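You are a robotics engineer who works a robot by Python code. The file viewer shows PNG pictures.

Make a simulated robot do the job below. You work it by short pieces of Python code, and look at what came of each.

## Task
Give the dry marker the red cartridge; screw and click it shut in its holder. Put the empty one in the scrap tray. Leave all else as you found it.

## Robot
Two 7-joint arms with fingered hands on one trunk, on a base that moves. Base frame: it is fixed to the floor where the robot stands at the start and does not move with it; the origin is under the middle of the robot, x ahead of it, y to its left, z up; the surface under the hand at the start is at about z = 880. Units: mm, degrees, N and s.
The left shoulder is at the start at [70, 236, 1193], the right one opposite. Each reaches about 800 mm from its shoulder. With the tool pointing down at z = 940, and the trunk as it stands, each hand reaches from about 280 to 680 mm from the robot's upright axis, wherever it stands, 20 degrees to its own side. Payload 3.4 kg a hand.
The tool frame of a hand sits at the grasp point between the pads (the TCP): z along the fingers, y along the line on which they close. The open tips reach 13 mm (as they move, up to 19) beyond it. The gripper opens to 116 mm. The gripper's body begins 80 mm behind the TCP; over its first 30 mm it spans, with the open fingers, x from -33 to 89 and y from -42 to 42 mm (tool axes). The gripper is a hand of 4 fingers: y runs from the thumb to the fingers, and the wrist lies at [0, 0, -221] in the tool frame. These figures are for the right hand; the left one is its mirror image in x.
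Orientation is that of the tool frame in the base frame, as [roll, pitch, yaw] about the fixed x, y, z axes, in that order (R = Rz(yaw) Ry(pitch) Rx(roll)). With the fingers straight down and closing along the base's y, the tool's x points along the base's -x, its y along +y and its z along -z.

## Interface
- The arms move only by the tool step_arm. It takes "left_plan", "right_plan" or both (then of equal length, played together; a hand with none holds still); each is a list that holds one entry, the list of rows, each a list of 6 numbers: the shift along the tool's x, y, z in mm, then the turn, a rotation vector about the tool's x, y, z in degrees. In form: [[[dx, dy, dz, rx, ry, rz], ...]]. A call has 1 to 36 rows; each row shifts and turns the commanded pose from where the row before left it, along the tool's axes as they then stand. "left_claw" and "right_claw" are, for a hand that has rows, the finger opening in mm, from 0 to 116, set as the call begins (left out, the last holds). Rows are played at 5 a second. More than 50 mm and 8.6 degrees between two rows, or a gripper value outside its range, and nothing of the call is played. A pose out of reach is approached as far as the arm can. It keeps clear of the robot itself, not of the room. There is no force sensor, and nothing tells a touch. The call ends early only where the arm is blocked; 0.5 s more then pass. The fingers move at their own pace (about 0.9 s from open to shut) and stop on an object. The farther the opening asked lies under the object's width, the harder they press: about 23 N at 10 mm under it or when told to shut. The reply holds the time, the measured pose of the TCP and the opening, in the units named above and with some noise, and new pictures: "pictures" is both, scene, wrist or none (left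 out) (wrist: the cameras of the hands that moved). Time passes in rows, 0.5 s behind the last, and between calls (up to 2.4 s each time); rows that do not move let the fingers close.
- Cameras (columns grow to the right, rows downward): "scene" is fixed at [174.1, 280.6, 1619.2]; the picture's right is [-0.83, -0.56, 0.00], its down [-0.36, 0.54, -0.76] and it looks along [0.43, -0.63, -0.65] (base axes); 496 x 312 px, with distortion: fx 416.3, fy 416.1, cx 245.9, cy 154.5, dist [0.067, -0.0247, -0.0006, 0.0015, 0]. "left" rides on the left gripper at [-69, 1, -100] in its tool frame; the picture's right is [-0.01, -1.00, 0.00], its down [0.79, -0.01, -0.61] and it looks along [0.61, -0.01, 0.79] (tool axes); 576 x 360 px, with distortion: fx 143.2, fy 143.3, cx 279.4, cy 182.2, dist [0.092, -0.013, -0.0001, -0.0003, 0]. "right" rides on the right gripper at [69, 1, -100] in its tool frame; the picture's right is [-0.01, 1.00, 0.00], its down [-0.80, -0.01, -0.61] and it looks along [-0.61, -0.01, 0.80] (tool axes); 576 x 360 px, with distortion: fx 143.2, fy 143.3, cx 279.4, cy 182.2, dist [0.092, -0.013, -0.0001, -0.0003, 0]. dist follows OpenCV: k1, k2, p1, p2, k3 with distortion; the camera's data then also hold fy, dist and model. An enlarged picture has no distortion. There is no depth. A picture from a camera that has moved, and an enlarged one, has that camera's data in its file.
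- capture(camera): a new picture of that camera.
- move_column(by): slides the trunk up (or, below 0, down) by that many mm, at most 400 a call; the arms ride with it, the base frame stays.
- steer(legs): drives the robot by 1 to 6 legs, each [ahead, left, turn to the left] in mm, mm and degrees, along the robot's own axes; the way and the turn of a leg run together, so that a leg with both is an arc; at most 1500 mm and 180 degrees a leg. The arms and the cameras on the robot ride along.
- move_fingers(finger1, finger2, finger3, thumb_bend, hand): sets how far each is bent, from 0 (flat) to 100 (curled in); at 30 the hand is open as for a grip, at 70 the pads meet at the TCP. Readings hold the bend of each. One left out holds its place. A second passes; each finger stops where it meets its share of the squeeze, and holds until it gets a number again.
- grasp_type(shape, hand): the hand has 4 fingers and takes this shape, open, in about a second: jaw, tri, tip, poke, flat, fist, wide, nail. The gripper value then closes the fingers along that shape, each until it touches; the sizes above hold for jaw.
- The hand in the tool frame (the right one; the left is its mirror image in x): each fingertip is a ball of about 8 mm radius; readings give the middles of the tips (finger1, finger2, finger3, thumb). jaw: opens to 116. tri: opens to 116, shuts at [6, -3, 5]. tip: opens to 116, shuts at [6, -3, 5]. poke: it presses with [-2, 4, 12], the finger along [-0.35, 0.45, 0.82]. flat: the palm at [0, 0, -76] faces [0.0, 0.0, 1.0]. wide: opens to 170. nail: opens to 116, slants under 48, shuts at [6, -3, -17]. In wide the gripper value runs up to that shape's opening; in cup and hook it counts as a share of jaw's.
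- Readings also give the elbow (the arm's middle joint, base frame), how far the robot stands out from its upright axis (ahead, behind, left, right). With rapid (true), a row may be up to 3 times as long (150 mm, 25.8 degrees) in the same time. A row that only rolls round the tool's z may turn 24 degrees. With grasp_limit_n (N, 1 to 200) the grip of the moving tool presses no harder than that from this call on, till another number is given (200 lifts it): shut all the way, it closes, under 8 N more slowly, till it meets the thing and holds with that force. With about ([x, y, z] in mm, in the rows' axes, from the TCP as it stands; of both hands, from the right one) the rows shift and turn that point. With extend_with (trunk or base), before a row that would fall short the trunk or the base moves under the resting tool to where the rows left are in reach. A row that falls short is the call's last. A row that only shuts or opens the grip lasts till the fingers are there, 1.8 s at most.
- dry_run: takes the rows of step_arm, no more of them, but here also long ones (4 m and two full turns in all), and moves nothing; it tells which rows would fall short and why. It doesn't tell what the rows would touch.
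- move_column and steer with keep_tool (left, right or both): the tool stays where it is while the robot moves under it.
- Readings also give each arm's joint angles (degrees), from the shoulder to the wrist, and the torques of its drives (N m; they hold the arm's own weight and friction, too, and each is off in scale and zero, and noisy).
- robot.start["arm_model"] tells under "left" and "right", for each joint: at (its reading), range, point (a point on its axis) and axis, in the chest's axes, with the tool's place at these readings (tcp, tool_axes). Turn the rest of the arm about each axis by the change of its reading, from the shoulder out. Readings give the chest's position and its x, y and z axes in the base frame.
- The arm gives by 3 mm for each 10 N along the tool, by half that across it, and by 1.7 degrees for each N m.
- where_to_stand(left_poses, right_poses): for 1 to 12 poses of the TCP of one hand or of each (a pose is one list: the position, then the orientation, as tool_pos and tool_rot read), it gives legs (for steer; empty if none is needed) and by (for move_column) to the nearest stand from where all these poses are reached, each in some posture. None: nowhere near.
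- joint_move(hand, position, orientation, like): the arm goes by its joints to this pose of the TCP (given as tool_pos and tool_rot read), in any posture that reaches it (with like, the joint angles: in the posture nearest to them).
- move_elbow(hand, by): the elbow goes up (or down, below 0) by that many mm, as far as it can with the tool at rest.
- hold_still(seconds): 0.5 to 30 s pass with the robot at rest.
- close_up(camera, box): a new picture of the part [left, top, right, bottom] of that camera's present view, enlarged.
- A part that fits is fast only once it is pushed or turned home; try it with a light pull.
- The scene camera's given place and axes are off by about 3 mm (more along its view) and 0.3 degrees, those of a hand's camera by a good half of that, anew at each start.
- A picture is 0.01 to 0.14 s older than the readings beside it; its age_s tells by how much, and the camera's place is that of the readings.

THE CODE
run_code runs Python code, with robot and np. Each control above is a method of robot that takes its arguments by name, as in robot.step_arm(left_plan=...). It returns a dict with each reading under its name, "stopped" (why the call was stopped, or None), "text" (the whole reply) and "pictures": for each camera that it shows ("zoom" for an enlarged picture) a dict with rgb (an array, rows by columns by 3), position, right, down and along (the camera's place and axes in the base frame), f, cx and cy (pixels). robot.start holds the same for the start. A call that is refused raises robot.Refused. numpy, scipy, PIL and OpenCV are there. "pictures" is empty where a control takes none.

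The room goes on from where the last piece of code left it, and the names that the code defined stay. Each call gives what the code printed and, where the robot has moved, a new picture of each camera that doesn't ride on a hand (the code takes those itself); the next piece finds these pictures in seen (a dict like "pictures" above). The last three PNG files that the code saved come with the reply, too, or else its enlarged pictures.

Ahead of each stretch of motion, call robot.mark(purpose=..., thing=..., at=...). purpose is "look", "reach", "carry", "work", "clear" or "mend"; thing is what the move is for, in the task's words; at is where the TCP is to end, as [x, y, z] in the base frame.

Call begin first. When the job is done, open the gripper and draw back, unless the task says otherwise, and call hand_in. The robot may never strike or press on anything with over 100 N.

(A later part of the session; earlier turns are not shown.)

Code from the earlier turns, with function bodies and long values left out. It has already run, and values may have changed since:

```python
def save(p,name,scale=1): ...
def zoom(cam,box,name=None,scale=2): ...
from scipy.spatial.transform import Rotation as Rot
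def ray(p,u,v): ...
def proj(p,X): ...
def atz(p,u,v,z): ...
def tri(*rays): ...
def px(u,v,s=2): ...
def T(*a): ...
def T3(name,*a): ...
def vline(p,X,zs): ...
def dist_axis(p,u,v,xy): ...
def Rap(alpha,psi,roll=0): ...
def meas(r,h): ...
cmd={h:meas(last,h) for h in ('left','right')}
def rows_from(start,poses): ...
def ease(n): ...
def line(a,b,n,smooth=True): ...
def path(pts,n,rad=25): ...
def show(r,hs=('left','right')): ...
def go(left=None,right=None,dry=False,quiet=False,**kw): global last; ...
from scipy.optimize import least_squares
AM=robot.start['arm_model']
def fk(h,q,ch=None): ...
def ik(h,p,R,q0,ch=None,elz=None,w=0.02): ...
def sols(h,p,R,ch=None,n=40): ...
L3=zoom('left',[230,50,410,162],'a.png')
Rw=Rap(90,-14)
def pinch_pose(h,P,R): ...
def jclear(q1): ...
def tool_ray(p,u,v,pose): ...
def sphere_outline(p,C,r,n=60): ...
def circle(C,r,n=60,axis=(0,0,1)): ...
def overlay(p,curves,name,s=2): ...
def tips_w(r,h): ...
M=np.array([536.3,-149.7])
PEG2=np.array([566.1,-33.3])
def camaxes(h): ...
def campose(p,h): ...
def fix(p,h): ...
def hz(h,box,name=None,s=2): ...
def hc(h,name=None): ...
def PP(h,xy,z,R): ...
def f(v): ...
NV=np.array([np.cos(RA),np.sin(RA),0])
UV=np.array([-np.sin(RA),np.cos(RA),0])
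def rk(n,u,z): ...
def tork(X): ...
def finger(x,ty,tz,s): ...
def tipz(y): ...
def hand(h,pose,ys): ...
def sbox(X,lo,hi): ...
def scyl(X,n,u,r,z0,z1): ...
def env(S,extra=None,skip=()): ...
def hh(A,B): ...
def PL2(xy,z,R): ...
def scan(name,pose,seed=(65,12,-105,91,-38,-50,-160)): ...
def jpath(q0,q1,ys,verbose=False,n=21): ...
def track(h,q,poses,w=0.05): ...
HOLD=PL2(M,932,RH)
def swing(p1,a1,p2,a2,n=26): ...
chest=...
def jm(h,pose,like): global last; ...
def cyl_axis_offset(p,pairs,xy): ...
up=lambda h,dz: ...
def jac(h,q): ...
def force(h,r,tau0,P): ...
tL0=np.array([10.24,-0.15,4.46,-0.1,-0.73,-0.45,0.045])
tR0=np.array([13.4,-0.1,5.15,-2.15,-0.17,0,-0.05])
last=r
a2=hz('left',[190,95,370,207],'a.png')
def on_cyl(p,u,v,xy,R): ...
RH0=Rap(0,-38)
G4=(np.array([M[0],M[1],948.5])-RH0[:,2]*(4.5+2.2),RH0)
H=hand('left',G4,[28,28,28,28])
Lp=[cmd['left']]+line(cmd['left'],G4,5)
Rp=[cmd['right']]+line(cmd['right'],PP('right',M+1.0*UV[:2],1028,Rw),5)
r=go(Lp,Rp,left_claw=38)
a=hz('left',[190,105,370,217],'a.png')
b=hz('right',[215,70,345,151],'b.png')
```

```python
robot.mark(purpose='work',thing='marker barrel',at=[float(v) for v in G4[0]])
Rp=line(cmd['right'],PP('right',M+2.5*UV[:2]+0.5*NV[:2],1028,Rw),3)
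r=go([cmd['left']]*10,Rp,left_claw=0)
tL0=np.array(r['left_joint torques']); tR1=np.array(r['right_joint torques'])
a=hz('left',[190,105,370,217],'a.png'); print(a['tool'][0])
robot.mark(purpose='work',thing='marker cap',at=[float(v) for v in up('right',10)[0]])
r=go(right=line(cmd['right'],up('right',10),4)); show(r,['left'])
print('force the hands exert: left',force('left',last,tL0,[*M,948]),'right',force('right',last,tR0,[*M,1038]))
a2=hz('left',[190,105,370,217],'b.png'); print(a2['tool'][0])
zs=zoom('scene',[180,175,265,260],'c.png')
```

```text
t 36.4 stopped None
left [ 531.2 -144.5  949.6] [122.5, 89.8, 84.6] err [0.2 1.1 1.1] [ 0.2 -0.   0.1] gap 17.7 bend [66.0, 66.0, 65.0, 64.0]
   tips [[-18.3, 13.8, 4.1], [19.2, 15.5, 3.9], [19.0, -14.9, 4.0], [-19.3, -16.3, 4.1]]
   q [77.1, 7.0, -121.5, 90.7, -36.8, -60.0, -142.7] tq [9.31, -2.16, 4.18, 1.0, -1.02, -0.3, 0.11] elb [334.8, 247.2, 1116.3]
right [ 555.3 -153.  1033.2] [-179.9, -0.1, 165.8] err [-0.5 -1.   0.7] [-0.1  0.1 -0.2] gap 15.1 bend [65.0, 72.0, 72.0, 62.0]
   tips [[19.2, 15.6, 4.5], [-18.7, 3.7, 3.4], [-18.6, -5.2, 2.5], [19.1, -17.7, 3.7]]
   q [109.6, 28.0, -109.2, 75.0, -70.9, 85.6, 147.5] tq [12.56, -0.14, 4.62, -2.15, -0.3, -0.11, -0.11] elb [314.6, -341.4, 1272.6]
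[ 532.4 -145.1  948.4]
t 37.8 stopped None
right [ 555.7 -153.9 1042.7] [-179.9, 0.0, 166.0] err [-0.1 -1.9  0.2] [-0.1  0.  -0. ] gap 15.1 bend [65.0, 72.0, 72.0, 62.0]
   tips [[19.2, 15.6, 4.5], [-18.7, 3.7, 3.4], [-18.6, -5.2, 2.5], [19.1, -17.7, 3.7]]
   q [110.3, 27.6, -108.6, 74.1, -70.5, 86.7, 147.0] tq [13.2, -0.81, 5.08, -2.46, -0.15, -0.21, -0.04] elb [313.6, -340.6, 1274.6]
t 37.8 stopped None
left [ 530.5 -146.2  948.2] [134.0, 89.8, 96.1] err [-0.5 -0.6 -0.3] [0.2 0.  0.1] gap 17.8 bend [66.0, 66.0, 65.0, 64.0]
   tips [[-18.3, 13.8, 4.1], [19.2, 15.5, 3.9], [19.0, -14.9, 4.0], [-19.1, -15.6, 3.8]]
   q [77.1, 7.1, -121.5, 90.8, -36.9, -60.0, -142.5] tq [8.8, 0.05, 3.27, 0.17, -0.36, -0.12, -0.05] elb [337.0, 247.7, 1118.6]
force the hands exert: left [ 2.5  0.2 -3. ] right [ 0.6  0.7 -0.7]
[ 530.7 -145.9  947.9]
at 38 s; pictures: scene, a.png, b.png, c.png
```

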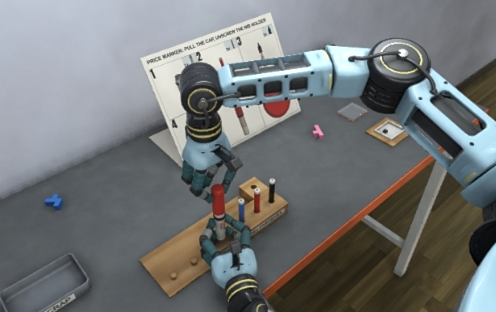

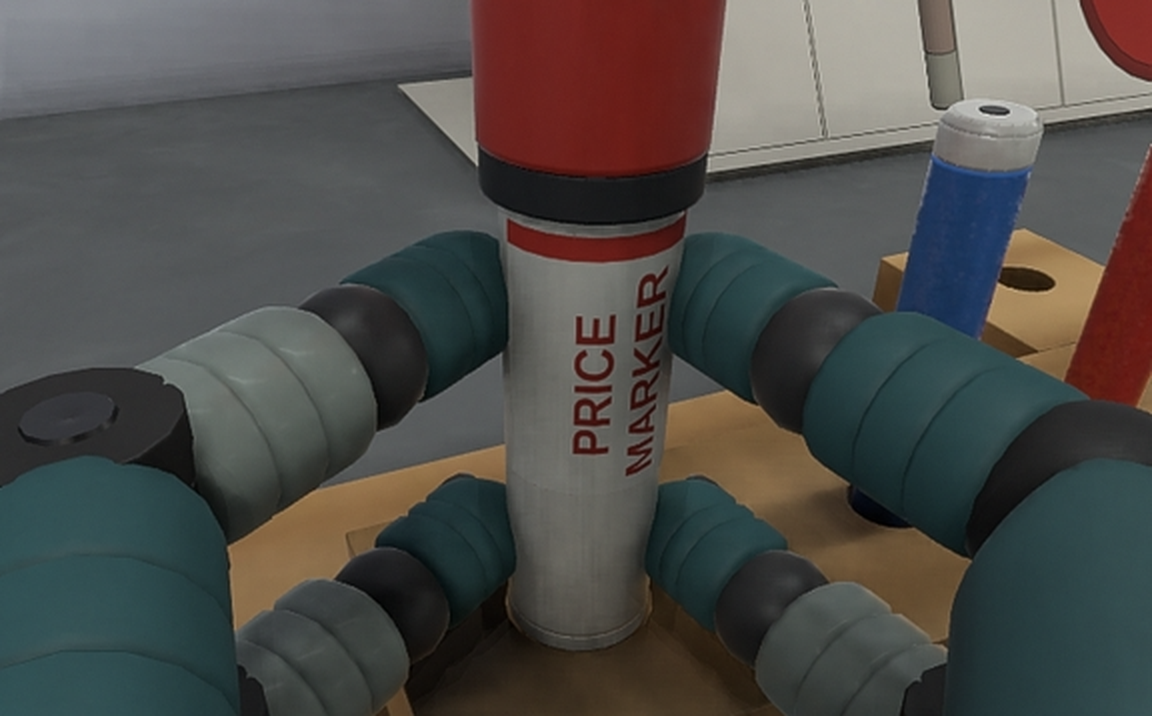

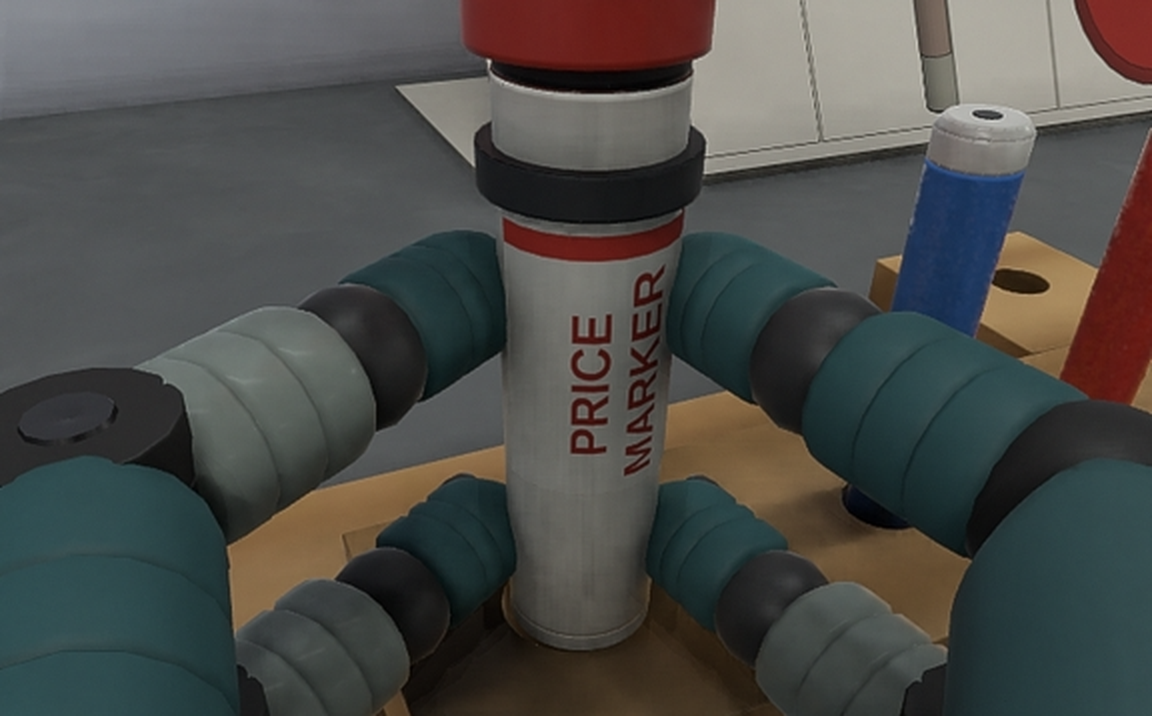

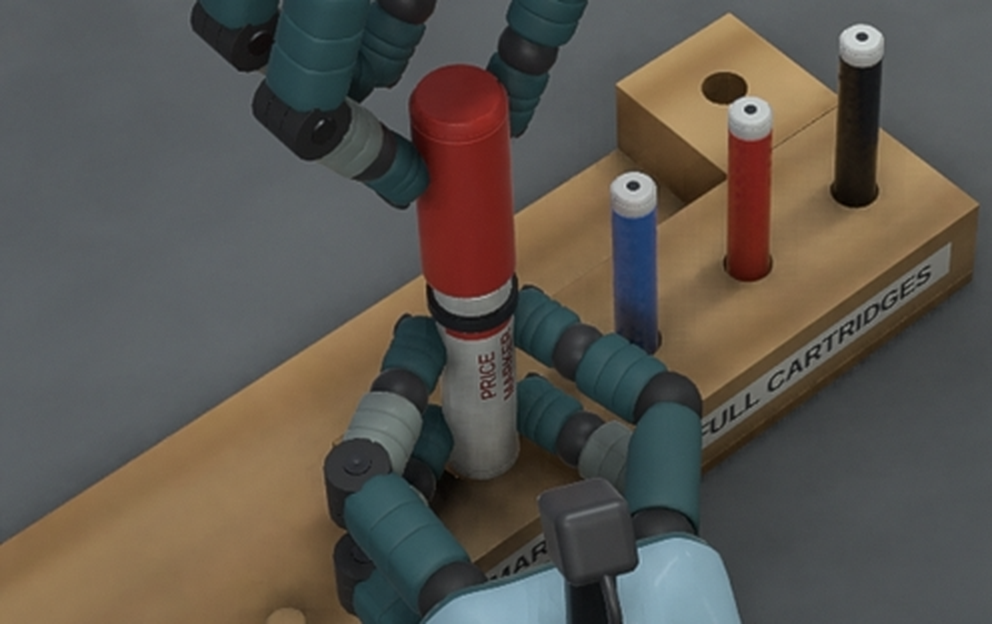

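```python
CAPXY=M+2.5*UV[:2]+0.5*NV[:2]
Rp2=Rap(90,68)
way=[cmd['right'],PP('right',CAPXY,1106,Rw),PP('right',M+70*UV[:2]+12*NV[:2],1085,Rap(90,30)),PP('right',PEG2+4*NV[:2],1020,Rap(90,62)),PP('right',PEG2,990,Rp2),PP('right',PEG2,952,Rp2)]
Rp=path(way,24,rad=14)
HL=hand('left',cmd['left'],[15]*4)
qR=np.array(last['right_joint angles']); tr=track('right',qR,Rp)
for ps,(q,e,el) in zip(Rp,tr):
    H=hand('right',ps,[17,6,6,17]); c=ps[0]+ps[1]@np.array([19,0,4.5]); cap=np.array([[c[0],c[1],c[2]+dz,13] for dz in (-40,-25,-10,10)])
    en=env(H,{'marker':(0,0,11,900,1042)}); print(tork(c),'hands',hh(H,HL),'cap-left',hh(cap,HL),min(en,key=en.get),min(en.values()),q,e)
d=go(right=Rp,dry=True)
```

```text
[   0.5    2.5 1044.3] hands 59.0 cap-left 17.4 marker -4.5 [ 110.3   27.3 -108.4   73.   -70.1   87.3  146.3] 0.0
[   0.5    2.5 1053.7] hands 68.4 cap-left 26.4 marker 3.4 [ 111.1   27.1 -108.    72.4  -69.6   88.4  146. ] 0.0
[   0.5    2.5 1066. ] hands 80.7 cap-left 38.3 marker 15.4 [ 112.1   26.8 -107.5   71.6  -69.    89.8  145.7] 0.0
[   0.5    2.5 1080.8] hands 95.5 cap-left 52.9 marker 30.2 [ 113.2   26.3 -106.9   70.3  -68.3   91.5  145.2] 0.0
[   0.5    2.8 1097. ] hands 104.5 cap-left 68.9 marker 46.3 [ 114.4   25.6 -106.3   68.7  -67.6   93.4  144.4] 0.0
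[   0.9    6.8 1104.4] hands 107.7 cap-left 75.7 marker 53.6 [ 114.7   24.3 -105.7   66.9  -67.4   94.4  141.5] 0.0
[   1.8   14.5 1102.2] hands 104.8 cap-left 73.0 marker 51.4 [ 113.9   22.6 -105.2   65.2  -67.7   94.4  136.6] 0.0
[   2.9   23.  1099.5] hands 102.2 cap-left 70.0 marker 48.7 [ 113.    20.6 -104.7   63.3  -68.    94.4  131.2] 0.0
[   4.3   31.9 1096.7] hands 100.1 cap-left 67.1 marker 46.5 [ 112.1   18.5 -104.2   61.1  -68.3   94.4  125.4] 0.0
[   5.9   41.2 1093.8] hands 98.9 cap-left 64.6 marker 46.1 [ 111.2   16.2 -103.7   58.7  -68.7   94.4  119.3] 0.0
[   7.8   50.8 1090.8] hands 98.5 cap-left 61.3 marker 48.1 [ 110.3   13.8 -103.2   55.9  -69.1   94.5  112.9] 0.0
[   9.9   60.6 1087.8] hands 99.0 cap-left 58.9 marker 52.4 [ 109.3   11.2 -102.8   52.9  -69.5   94.7  106.3] 0.0
[  11.4   70.5 1083. ] hands 97.1 cap-left 56.0 marker 57.4 [ 108.3    8.7 -102.4   50.1  -69.9   94.6   99.8] 0.0
[  10.2   79.9 1071.6] hands 87.8 cap-left 47.5 marker 60.1 [ 107.     7.2 -102.3   49.4  -70.5   93.6   94.4] 0.0
[   8.6   89.3 1059.2] hands 78.8 cap-left 40.3 marker 65.6 [ 105.7    5.7 -102.3   48.9  -71.2   92.5   89.2] 0.0
[   7.2   98.4 1047.3] hands 71.6 cap-left 36.4 marker 73.2 [ 104.3    4.2 -102.3   48.   -71.8   91.5   84. ] 0.0
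[   6.   107.3 1036. ] hands 66.4 cap-left 36.2 marker 82.0 [ 103.     2.5 -102.3   47.   -72.4   90.6   79. ] 0.0
[   4.8  115.7 1025.2] hands 63.1 cap-left 38.8 marker 90.9 [ 101.8    0.9 -102.4   45.8  -73.    89.7   74.2] 0.0
[   3.1  119.8 1011.2] hands 56.7 cap-left 39.7 marker 80.3 [ 100.5    0.6 -102.7   46.4  -73.7   88.3   70.8] 0.0
[  1.2 120.1 994.7] hands 48.3 cap-left 39.3 marker 66.9 [  99.1    1.3 -103.2   48.4  -74.4   86.5   68.9] 0.0
[  0.4 120.2 980. ] hands 43.7 cap-left 39.0 marker 56.0 [  97.8    1.6 -103.8   49.3  -75.1   85.    68.2] 0.0
[  0.3 120.2 967.7] hands 42.5 cap-left 39.0 marker 48.2 [  96.7    1.6 -104.3   49.4  -75.5   83.8   68.2] 0.0
[  0.3 120.2 958.3] hands 42.6 cap-left 39.0 marker 43.3 [  95.8    1.5 -104.7   49.4  -75.9   82.9   68.2] 0.0
[  0.3 120.2 952. ] hands 43.0 cap-left 39.0 marker 40.6 [  95.2    1.4 -105.    49.3  -76.2   82.3   68.2] 0.0
right_plan 24 max step 16.8 6.3
every row is in reach
right fingertips at the last pose, as now bent (base frame): [[552.0, -28.0, 953.0], [577.0, 3.0, 953.0], [585.0, 0.0, 954.0], [583.0, -40.0, 953.0]]
at 38 s; pictures: scene
```

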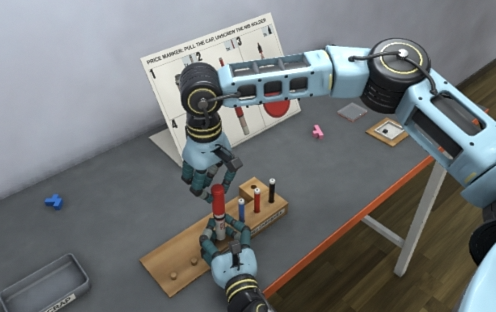

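```python
robot.mark(purpose='carry',thing='marker cap',at=[float(v) for v in PP('right',PEG2,932,Rp2)[0]])
r=go(right=Rp)
a=hz('left',[190,30,370,142],'a.png'); print(a['tool'][0])
b=hz('right',[205,85,355,179],'b.png'); print(b['tool'][0])
zs=zoom('scene',[130,180,270,300],'c.png')
```

```text
t 43.2 stopped None
right [573.8 -14.7 956.8] [-180.0, -0.1, -112.2] err [0.6 1.  0.3] [-0.1  0.  -0.2] gap 15.1 bend [66.0, 72.0, 72.0, 62.0]
   tips [[19.2, 15.6, 4.5], [-18.7, 3.7, 3.4], [-18.6, -5.2, 2.5], [18.6, -17.9, 3.1]]
   q [95.0, 1.7, -103.7, 50.2, -77.5, 82.9, 69.1] tq [13.82, 1.03, 3.95, -1.44, -0.2, -0.17, -0.04] elb [341.7, -217.4, 1210.3]
[ 530.6 -144.3  949.5]
[573.2 -15.6 957.1]
at 43 s; pictures: scene, a.png, b.png, c.png
```

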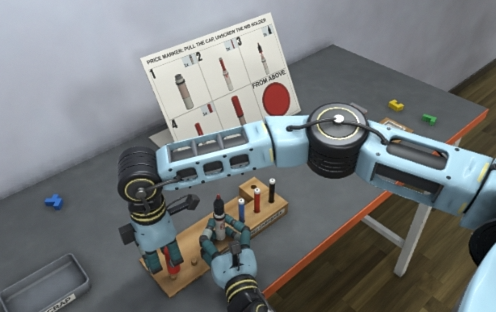

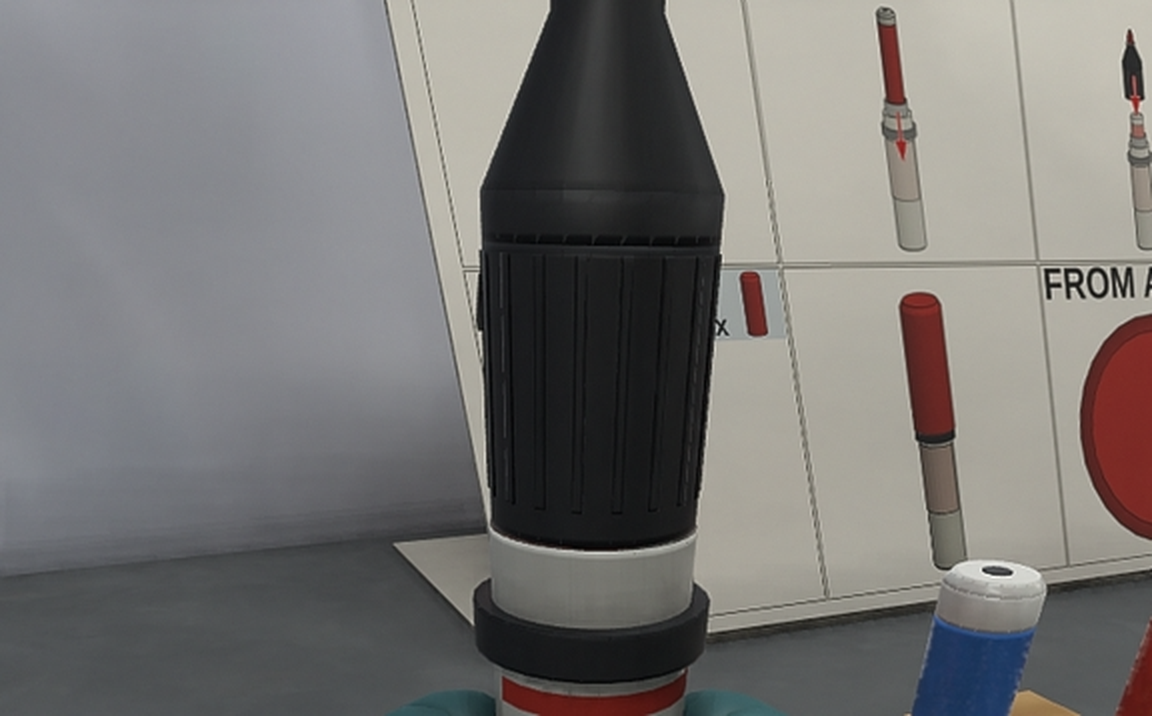

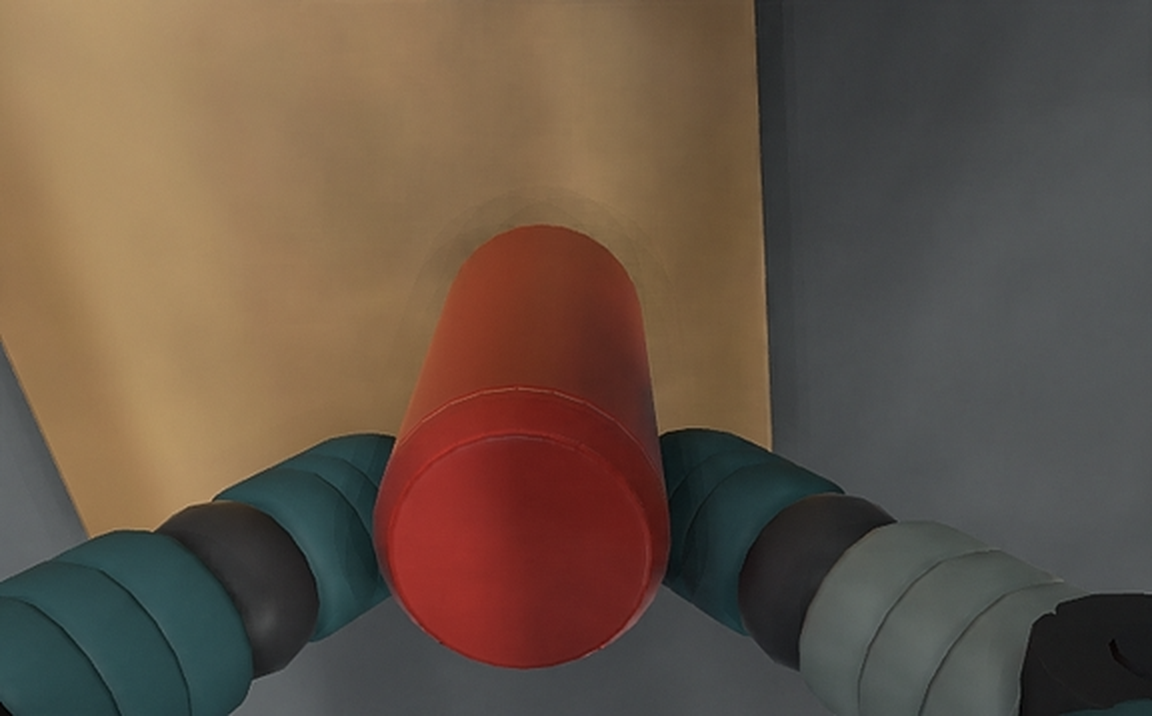

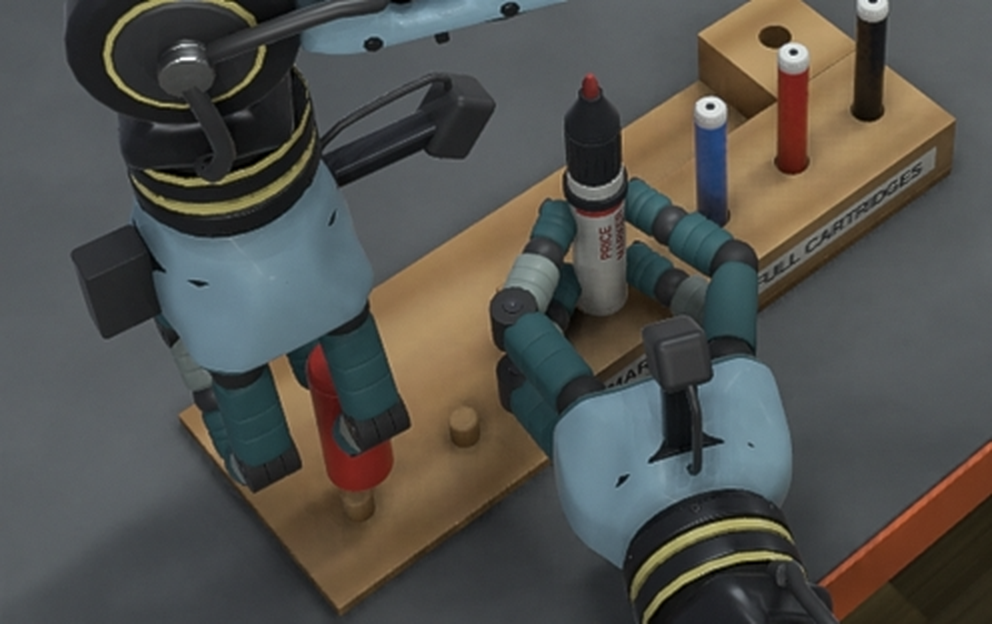

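```python
P,R=b['tool']
e=atz(b,*px(546,225),906.3); c=e-12.9*R[:,0]; print('cap bottom',tork(c),'top',tork(atz(b,*px(519,552),970.3)))
print('board edge',tork(atz(b,*px(756,20),885.5)),tork(atz(b,*px(772,440),885.5)),'back',tork(atz(b,*px(45,440),885.5)))
print('scene: cap',dist_axis(zs,328,465,PEG2),dist_axis(zs,392,455,PEG2),'peg',dist_axis(zs,343,505,PEG2),dist_axis(zs,374,505,PEG2))
# nib holder
cyl_axis_offset(a,[((481,195),(725,195)),((490,525),(697,525)),((476,625),(708,625))],M)
for nm,(u,v),R_ in [('cone foot',(603,192),10.3),('rib top',(603,257),10.5),('rib bottom',(594,512),10.5),('seam',(594,548),10.5),('ring top',(592,629),12.9),('ring bot',(592,682),12.9)]:
    print(nm,on_cyl(a,u,v,[535.3,-150.5],R_))
full=hc('left','a.png')
zn=zoom('scene',[195,185,245,235],'b.png')
```

```text
cap bottom [  0.7 117.9 906.3] top [  1.9 116.7 970.3]
board edge [-30.8  89.2 885.5] [-30.6 146.6 885.5] back [ 84.4 129.6 885.5]
scene: cap (5.36, 912.0) (-18.63, 908.9) peg (2.93, 884.3) (-8.57, 879.2)
  lateral -0.94 dia 21.51 z 1020.4 1020.5
  lateral -0.61 dia 21.84 z 993.2 993.5
  lateral -0.62 dia 25.98 z 982.9 983.2
cone foot [ 527.5 -143.7 1020.4]
rib top [ 527.3 -143.7 1016.2]
rib bottom [ 527.6 -143.4  996.7]
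seam [ 527.5 -143.5  993.5]
ring top [ 525.7 -141.9  986.5]
ring bot [ 525.6 -142.   981. ]
at 43 s; pictures: a.png, b.png
```

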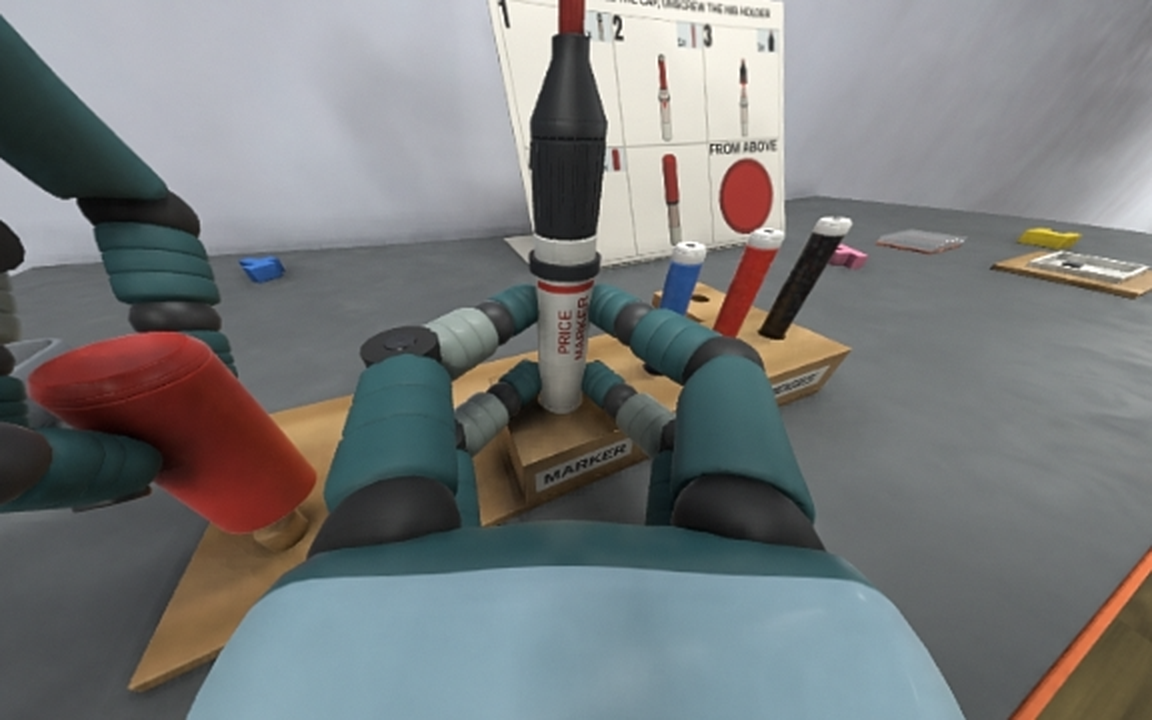

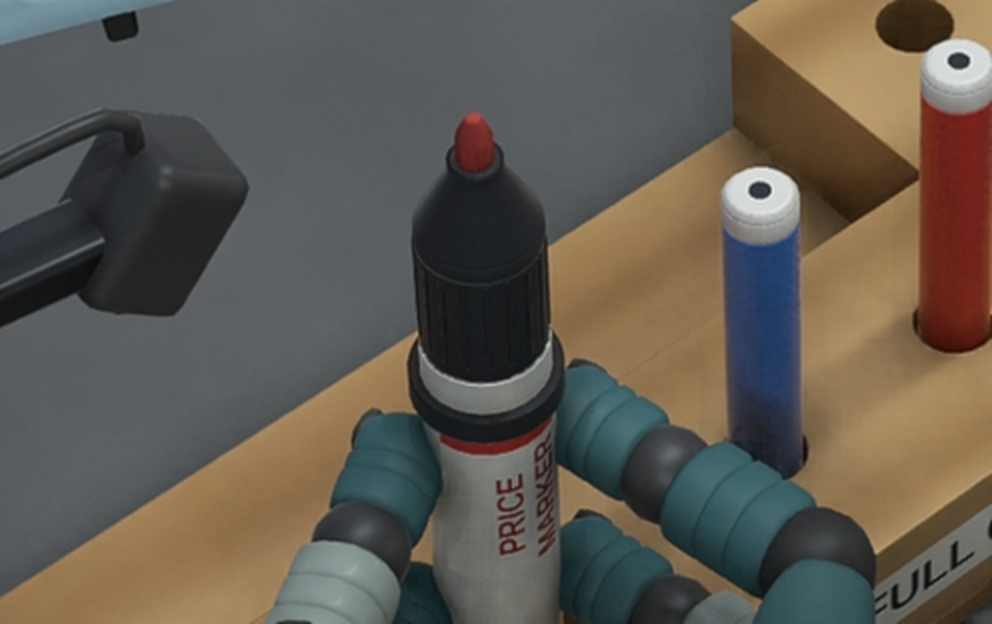

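```python
CAP2=PEG2+2.3*UV[:2]
r=go(right=line(cmd['right'],PP('right',CAP2,931.3,Rp2),6))
print('right force',force('right',last,np.array([13.82,1.03,3.95,-1.44,-0.2,-0.17,-0.04]),[*CAP2,931]))
a=hz('left',[0,170,190,320],'a.png')
b=hz('right',[205,85,355,179],'b.png'); print(b['tool'][0])
zs=zoom('scene',[140,235,215,300],'c.png')
```

```text
t 44.8 stopped None
right [574.6 -14.1 935. ] [179.9, -0.1, -112.2] err [ 0.8 -0.6 -0.8] [-0.1  0.1 -0.2] gap 15.1 bend [66.0, 72.0, 72.0, 62.0]
   tips [[19.2, 15.6, 4.5], [-18.7, 3.7, 3.4], [-18.6, -5.2, 2.5], [18.6, -17.9, 3.1]]
   q [92.9, 1.0, -104.5, 49.0, -78.3, 81.0, 68.8] tq [13.92, -0.11, 3.86, -1.64, -0.2, -0.16, -0.03] elb [342.0, -211.0, 1201.3]
right force [-0.   0.1 -0. ]
[574.7 -13.7 936.9]
at 45 s; pictures: scene, a.png, b.png, c.png
```

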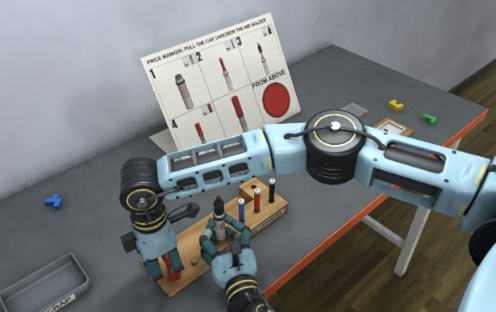

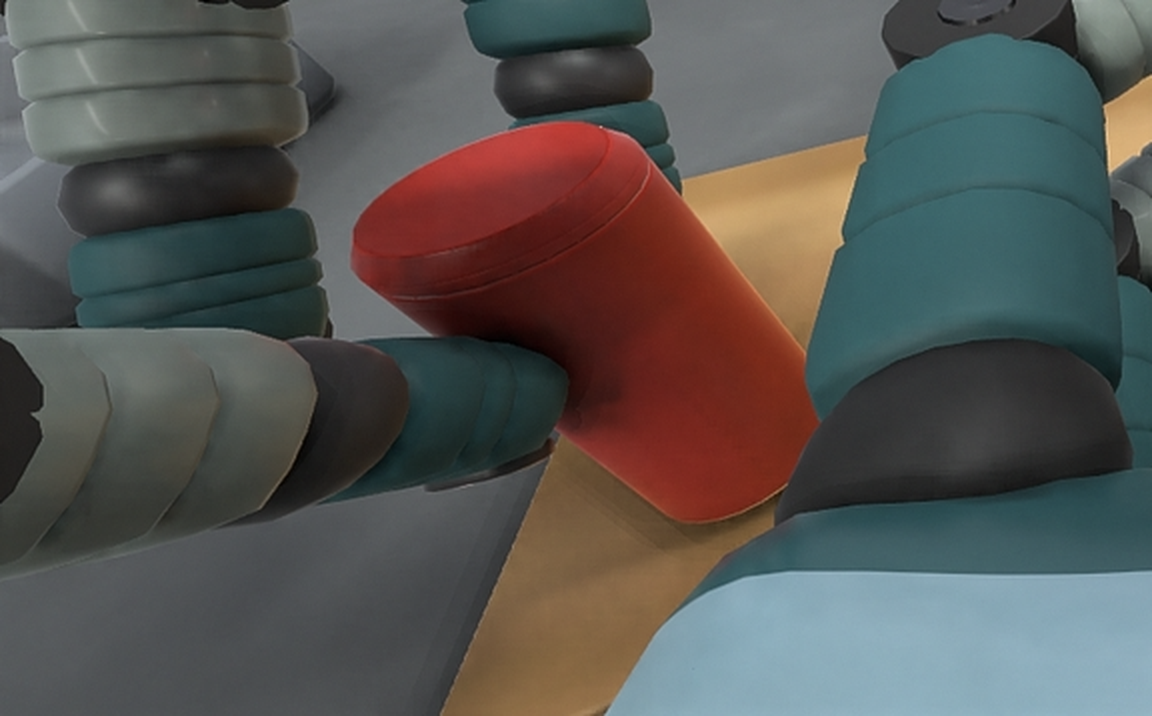

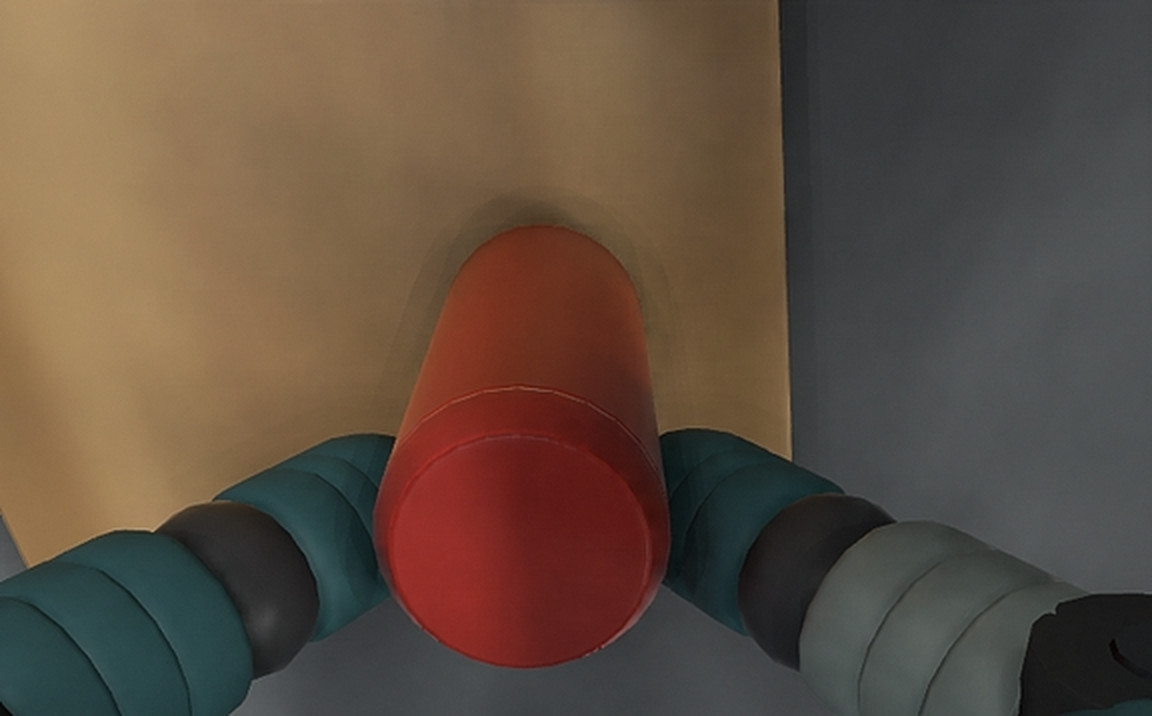

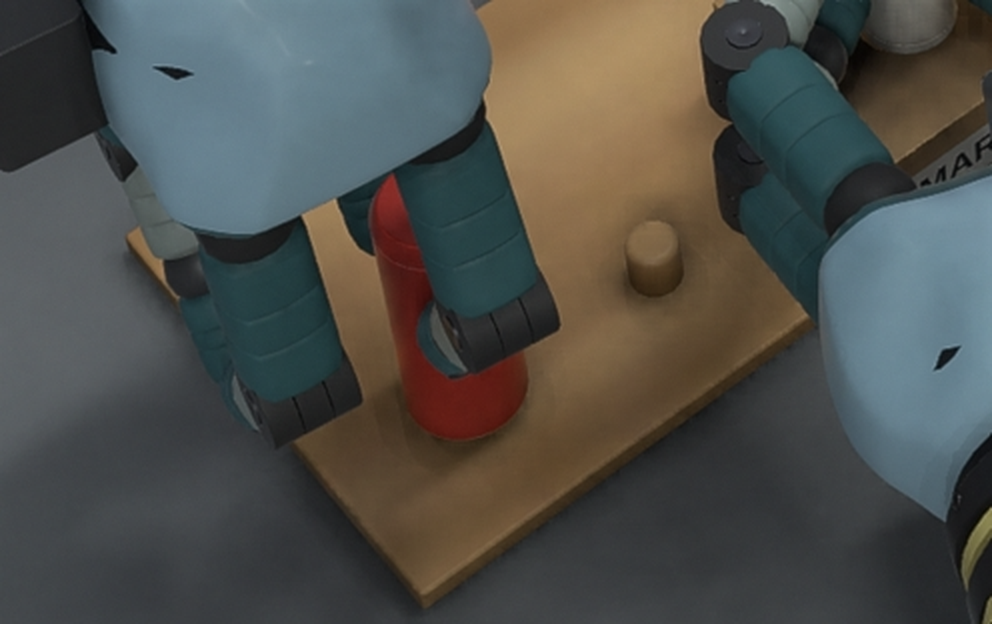

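```python
CAPPOSE=cmd['right']
NXY=np.array([535.8,-150.3]); Rn=Rap(90,-32)
way=[cmd['right'],PP('right',CAP2,985,Rp2),PP('right',M+100*UV[:2]+6*NV[:2],1030,Rap(90,52)),PP('right',M+45*UV[:2]+6*NV[:2],1078,Rap(90,5)),PP('right',NXY,1078,Rap(90,-28)),PP('right',NXY,1045,Rn),PP('right',NXY,1006,Rn)]
Rp=[cmd['right']]*2+path(way,26,rad=16)
qR=np.array(last['right_joint angles']); tr=track('right',qR,Rp)
for ps,(q,e,el) in list(zip(Rp,tr))[2::2]+[(Rp[-1],tr[-1])]:
    H=hand('right',ps,[28]*4); c=ps[0]+ps[1]@np.array([19,0,4.5])
    en=env(H,{'marker':(0,0,11,900,1022),'nib':(0,0,6,900,1047),'cap':(1,120,13,880,950)}); print(tork(c),'hands',hh(H,HL),min(en,key=en.get),min(en.values()),q,e)
d=go(right=Rp,dry=True)
if 'every row' in d['text']:
    robot.mark(purpose='reach',thing='nib holder',at=[float(v) for v in Rp[-1][0]])
    r=go(right=Rp,right_claw=40)
    a=hz('left',[190,30,370,142],'a.png'); print(a['tool'][0])
    b=hz('right',[225,115,335,184],'b.png'); print(b['tool'][0])
    zs=zoom('scene',[140,150,290,300],'c.png')
```

```text
[  0.3 122.5 937.9] hands 41.4 cap 5.6 [  93.1    0.7 -104.2   48.1  -78.    81.6   68. ] 0.0
[  0.3 122.5 960.1] hands 47.0 cap 8.7 [  95.2    1.1 -103.3   48.5  -77.1   83.7   68.1] 0.0
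[  1.1 119.2 990.1] hands 47.9 cap 33.9 [  98.1    1.7 -102.2   48.8  -75.9   86.6   70.1] 0.0
[   4.6  105.2 1019.3] hands 54.5 cap 61.3 [ 101.2    4.  -101.6   49.8  -74.4   89.2   78.7] 0.0
[   5.4   89.9 1038.2] hands 62.3 marker 62.9 [ 103.5    7.1 -101.6   52.1  -73.3   90.6   89.8] 0.0
[   4.9   74.5 1051.3] hands 68.9 nib 45.1 [ 105.4   10.5 -102.1   55.2  -72.2   91.3  102.2] 0.0
[   5.    59.1 1065. ] hands 78.5 nib 30.3 [ 107.4   13.7 -102.6   57.8  -71.1   92.2  114.8] 0.0
[   5.5   43.8 1077.2] hands 89.0 nib 25.6 [ 109.4   16.9 -103.4   60.2  -70.1   92.9  127.3] 0.0
[   2.6   26.2 1078. ] hands 89.6 nib 22.2 [ 110.9   21.5 -104.6   65.4  -69.5   92.3  140.3] 0.0
[   0.6    9.9 1078. ] hands 92.0 nib 24.5 [ 112.2   25.6 -105.9   69.7  -69.1   91.6  152. ] 0.0
[  -0.3   -0.5 1066.8] hands 81.6 nib 20.5 [ 112.3   28.5 -107.3   73.2  -69.4   90.   160.9] 0.0
[  -0.3   -0.7 1034.8] hands 50.1 marker 12.0 [ 109.9   29.4 -108.9   75.5  -70.9   86.2  164.5] 0.0
[  -0.3   -0.7 1012.6] hands 28.2 marker 7.7 [ 108.1   29.7 -109.9   76.5  -72.1   83.7  165. ] 0.0
[  -0.3   -0.7 1006. ] hands 21.8 marker 7.7 [ 107.5   29.7 -110.1   76.7  -72.4   83.   165.2] 0.0
right_plan 28 max step 17.4 6.7
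every row is in reach
right fingertips at the last pose, as now bent (base frame): [[544.0, -138.0, 1007.0], [570.0, -167.0, 1007.0], [565.0, -175.0, 1008.0], [527.0, -166.0, 1008.0]]
t 51.7 stopped None
right [ 552.2 -160.5 1012.6] [-180.0, 0.2, 148.2] err [ 0.3 -0.1  2.1] [-0.1 -0.2  0.2] gap 39.8 bend [57.0, 57.0, 56.0, 56.0]
   tips [[19.5, 28.5, 3.8], [-19.6, 28.6, 5.1], [-20.2, -28.4, 5.2], [17.4, -28.0, 4.9]]
   q [108.4, 29.9, -110.7, 77.7, -72.1, 82.7, 165.6] tq [12.73, 0.3, 5.14, -2.0, -0.15, -0.17, -0.01] elb [308.9, -346.1, 1263.6]
[ 532.  -145.2  947.9]
[ 552.4 -160.4 1013.7]
at 52 s; pictures: scene, a.png, b.png, c.png
```

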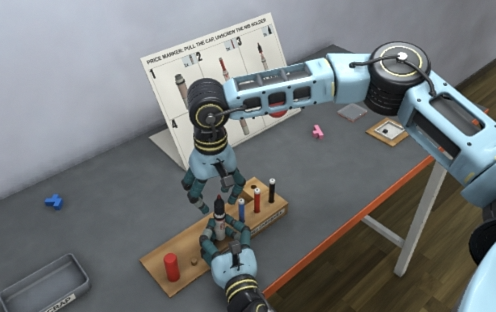

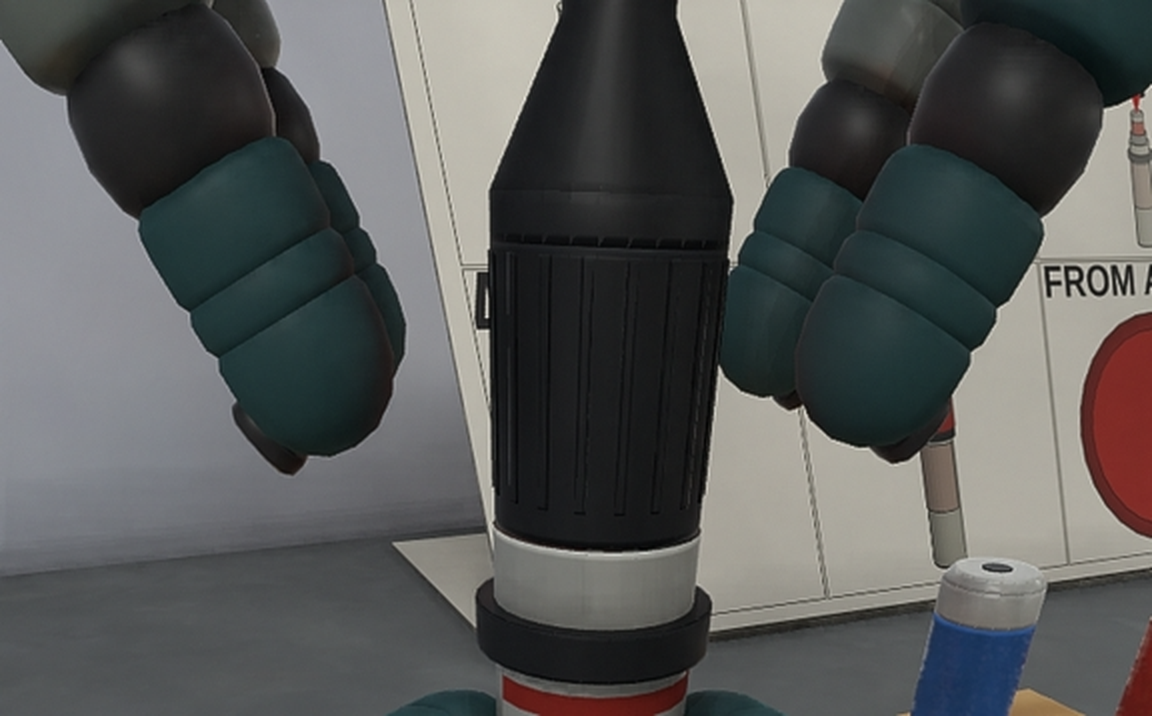

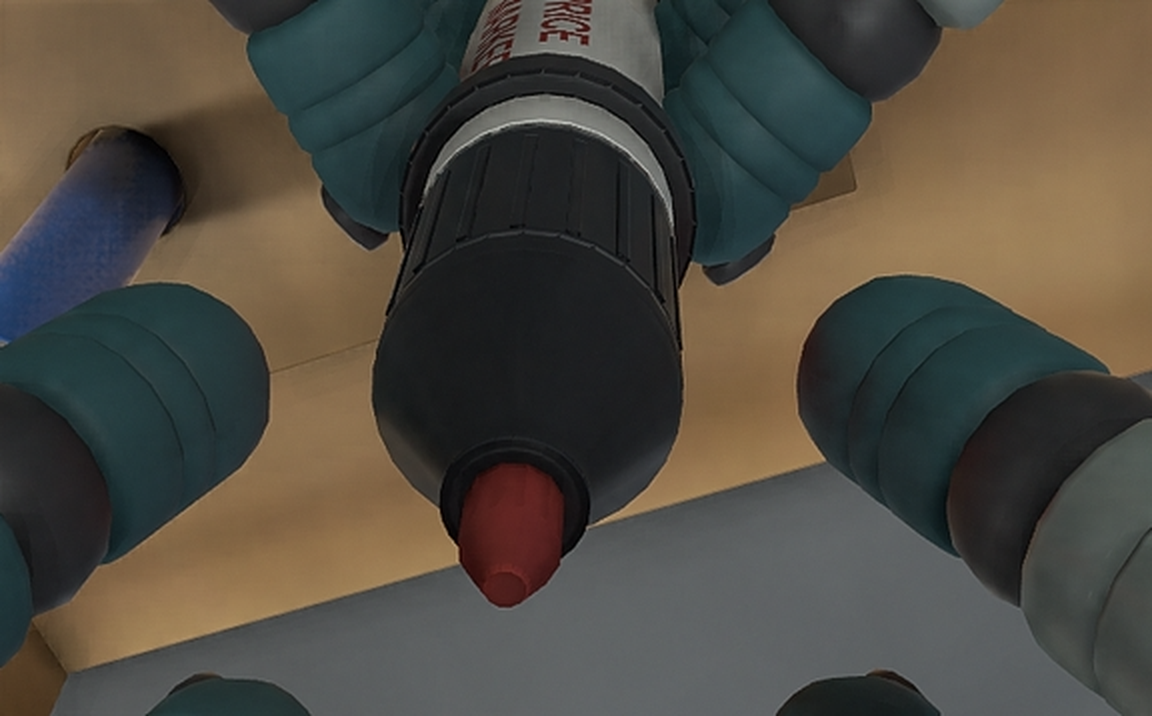

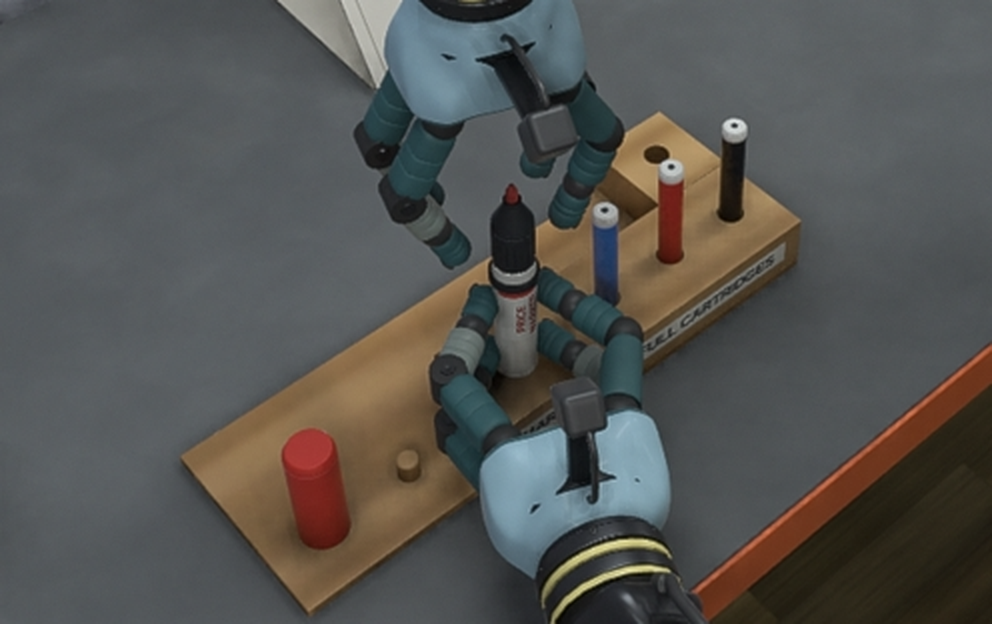

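```python
def fit_circle(p,pts,R,axis=(0,0,1),z=None,x0=None):
    """centre of a level circle of radius R through picture points"""
    rays=[ray(p,*px(u,v)) for u,v in pts]
    def f(c):
        zz=c[2] if z is None else z
        return [np.linalg.norm((o+d*(zz-o[2])/d[2])[:2]-c[:2])-R for o,d in rays]+[1e-4*(c[2]-x0[2])]
    s=least_squares(f,x0); c=s.x.copy()
    if z is not None: c[2]=z
    return c,np.abs(s.fun).max().round(2)
P,R=b['tool']; tl=lambda X,pose=None:(pose or b['tool'])[1].T@(np.asarray(X)-(pose or b['tool'])[0])
for nm,l_,r_ in [('seam front',(597,549),(548,122)),('groove front',(611,243),(535,231)),('ring top front',(594,629),(552,72))]:
    X,e=T((a,*l_),(b,*r_)); print(nm,X,e,tl(X))
print('right tips by left cam', [tl(on) for on in []])
for nm,(u,v) in dict(l=(309,373),r=(881,366)).items():
    o,d=ray(a,*px(u,v)); ot,dt=tl(o),R.T@d; print(nm,ot+dt*(19-ot[0])/dt[0])
c,e=fit_circle(b,[(372,390),(380,340),(684,380),(675,440),(640,490),(400,460)],10.75,x0=[536,-150,1020]); print('cone foot',c,e,tl(c))
c,e=fit_circle(b,[(400,195),(415,140),(470,78),(552,54),(630,78),(680,140),(696,215),(688,265)],12.95,x0=[536,-150,981]); print('ring',c,e,tl(c))
```

```text
seam front [ 525.5 -142.4  992.7] [0.35, 0.35] [32.4  1.1 21. ]
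groove front [ 525.3 -143.  1015.5] [0.33, 0.33] [32.1  0.4 -1.8]
ring top front [ 524.  -141.1  986. ] [0.41, 0.41] [34.3  1.4 27.8]
right tips by left cam []
l [19.  27.1  8.2]
r [ 19.  -28.2   7.9]
cone foot [ 533.7 -149.3 1018.2] 0.16 [21.7 -0.4 -4.4]
ring [ 534.  -148.3  983.6] 0.24 [22.   0.5 30.2]
at 52 s; pictures: none, as the robot has not moved
```

```python
def fit_balls(p,ptsA,ptsB,sep,x0):
    P,R=p['tool']
    def f(v):
        x,y,z,r=v; e=[]
        for pts,s in ((ptsA,-1),(ptsB,1)):
            C=P+R@np.array([x,y+s*sep/2,z])
            for u,v_ in pts:
                o,d=ray(p,*px(u,v_)); e.append(np.linalg.norm(np.cross(C-o,d))-r)
        return e+[0.3*(r-8)]
    s=least_squares(f,x0); return s.x,np.abs(s.fun).max().round(2)
A_=[(160,282),(220,298),(258,335),(270,385),(262,430)]; B_=[(905,275),(850,290),(812,325),(798,380),(806,425)]
print(fit_balls(b,A_,B_,56.5,[19,0,4.5,8]))
cv=[sphere_outline(b,b['tool'][0]+b['tool'][1]@np.array([19,s*28.2,4.5]),8) for s in (1,-1)]
overlay(b,cv,'a.png')
cv=[sphere_outline(a,b['tool'][0]+b['tool'][1]@np.array([x,s*28.2,4.5]),8) for s in (1,-1) for x in (19,-19)]
overlay(a,cv,'b.png')
```

```text
(array([16.5, -0.5,  8.3,  7.7]), np.float64(0.11))
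at 52 s; pictures: a.png, b.png
```

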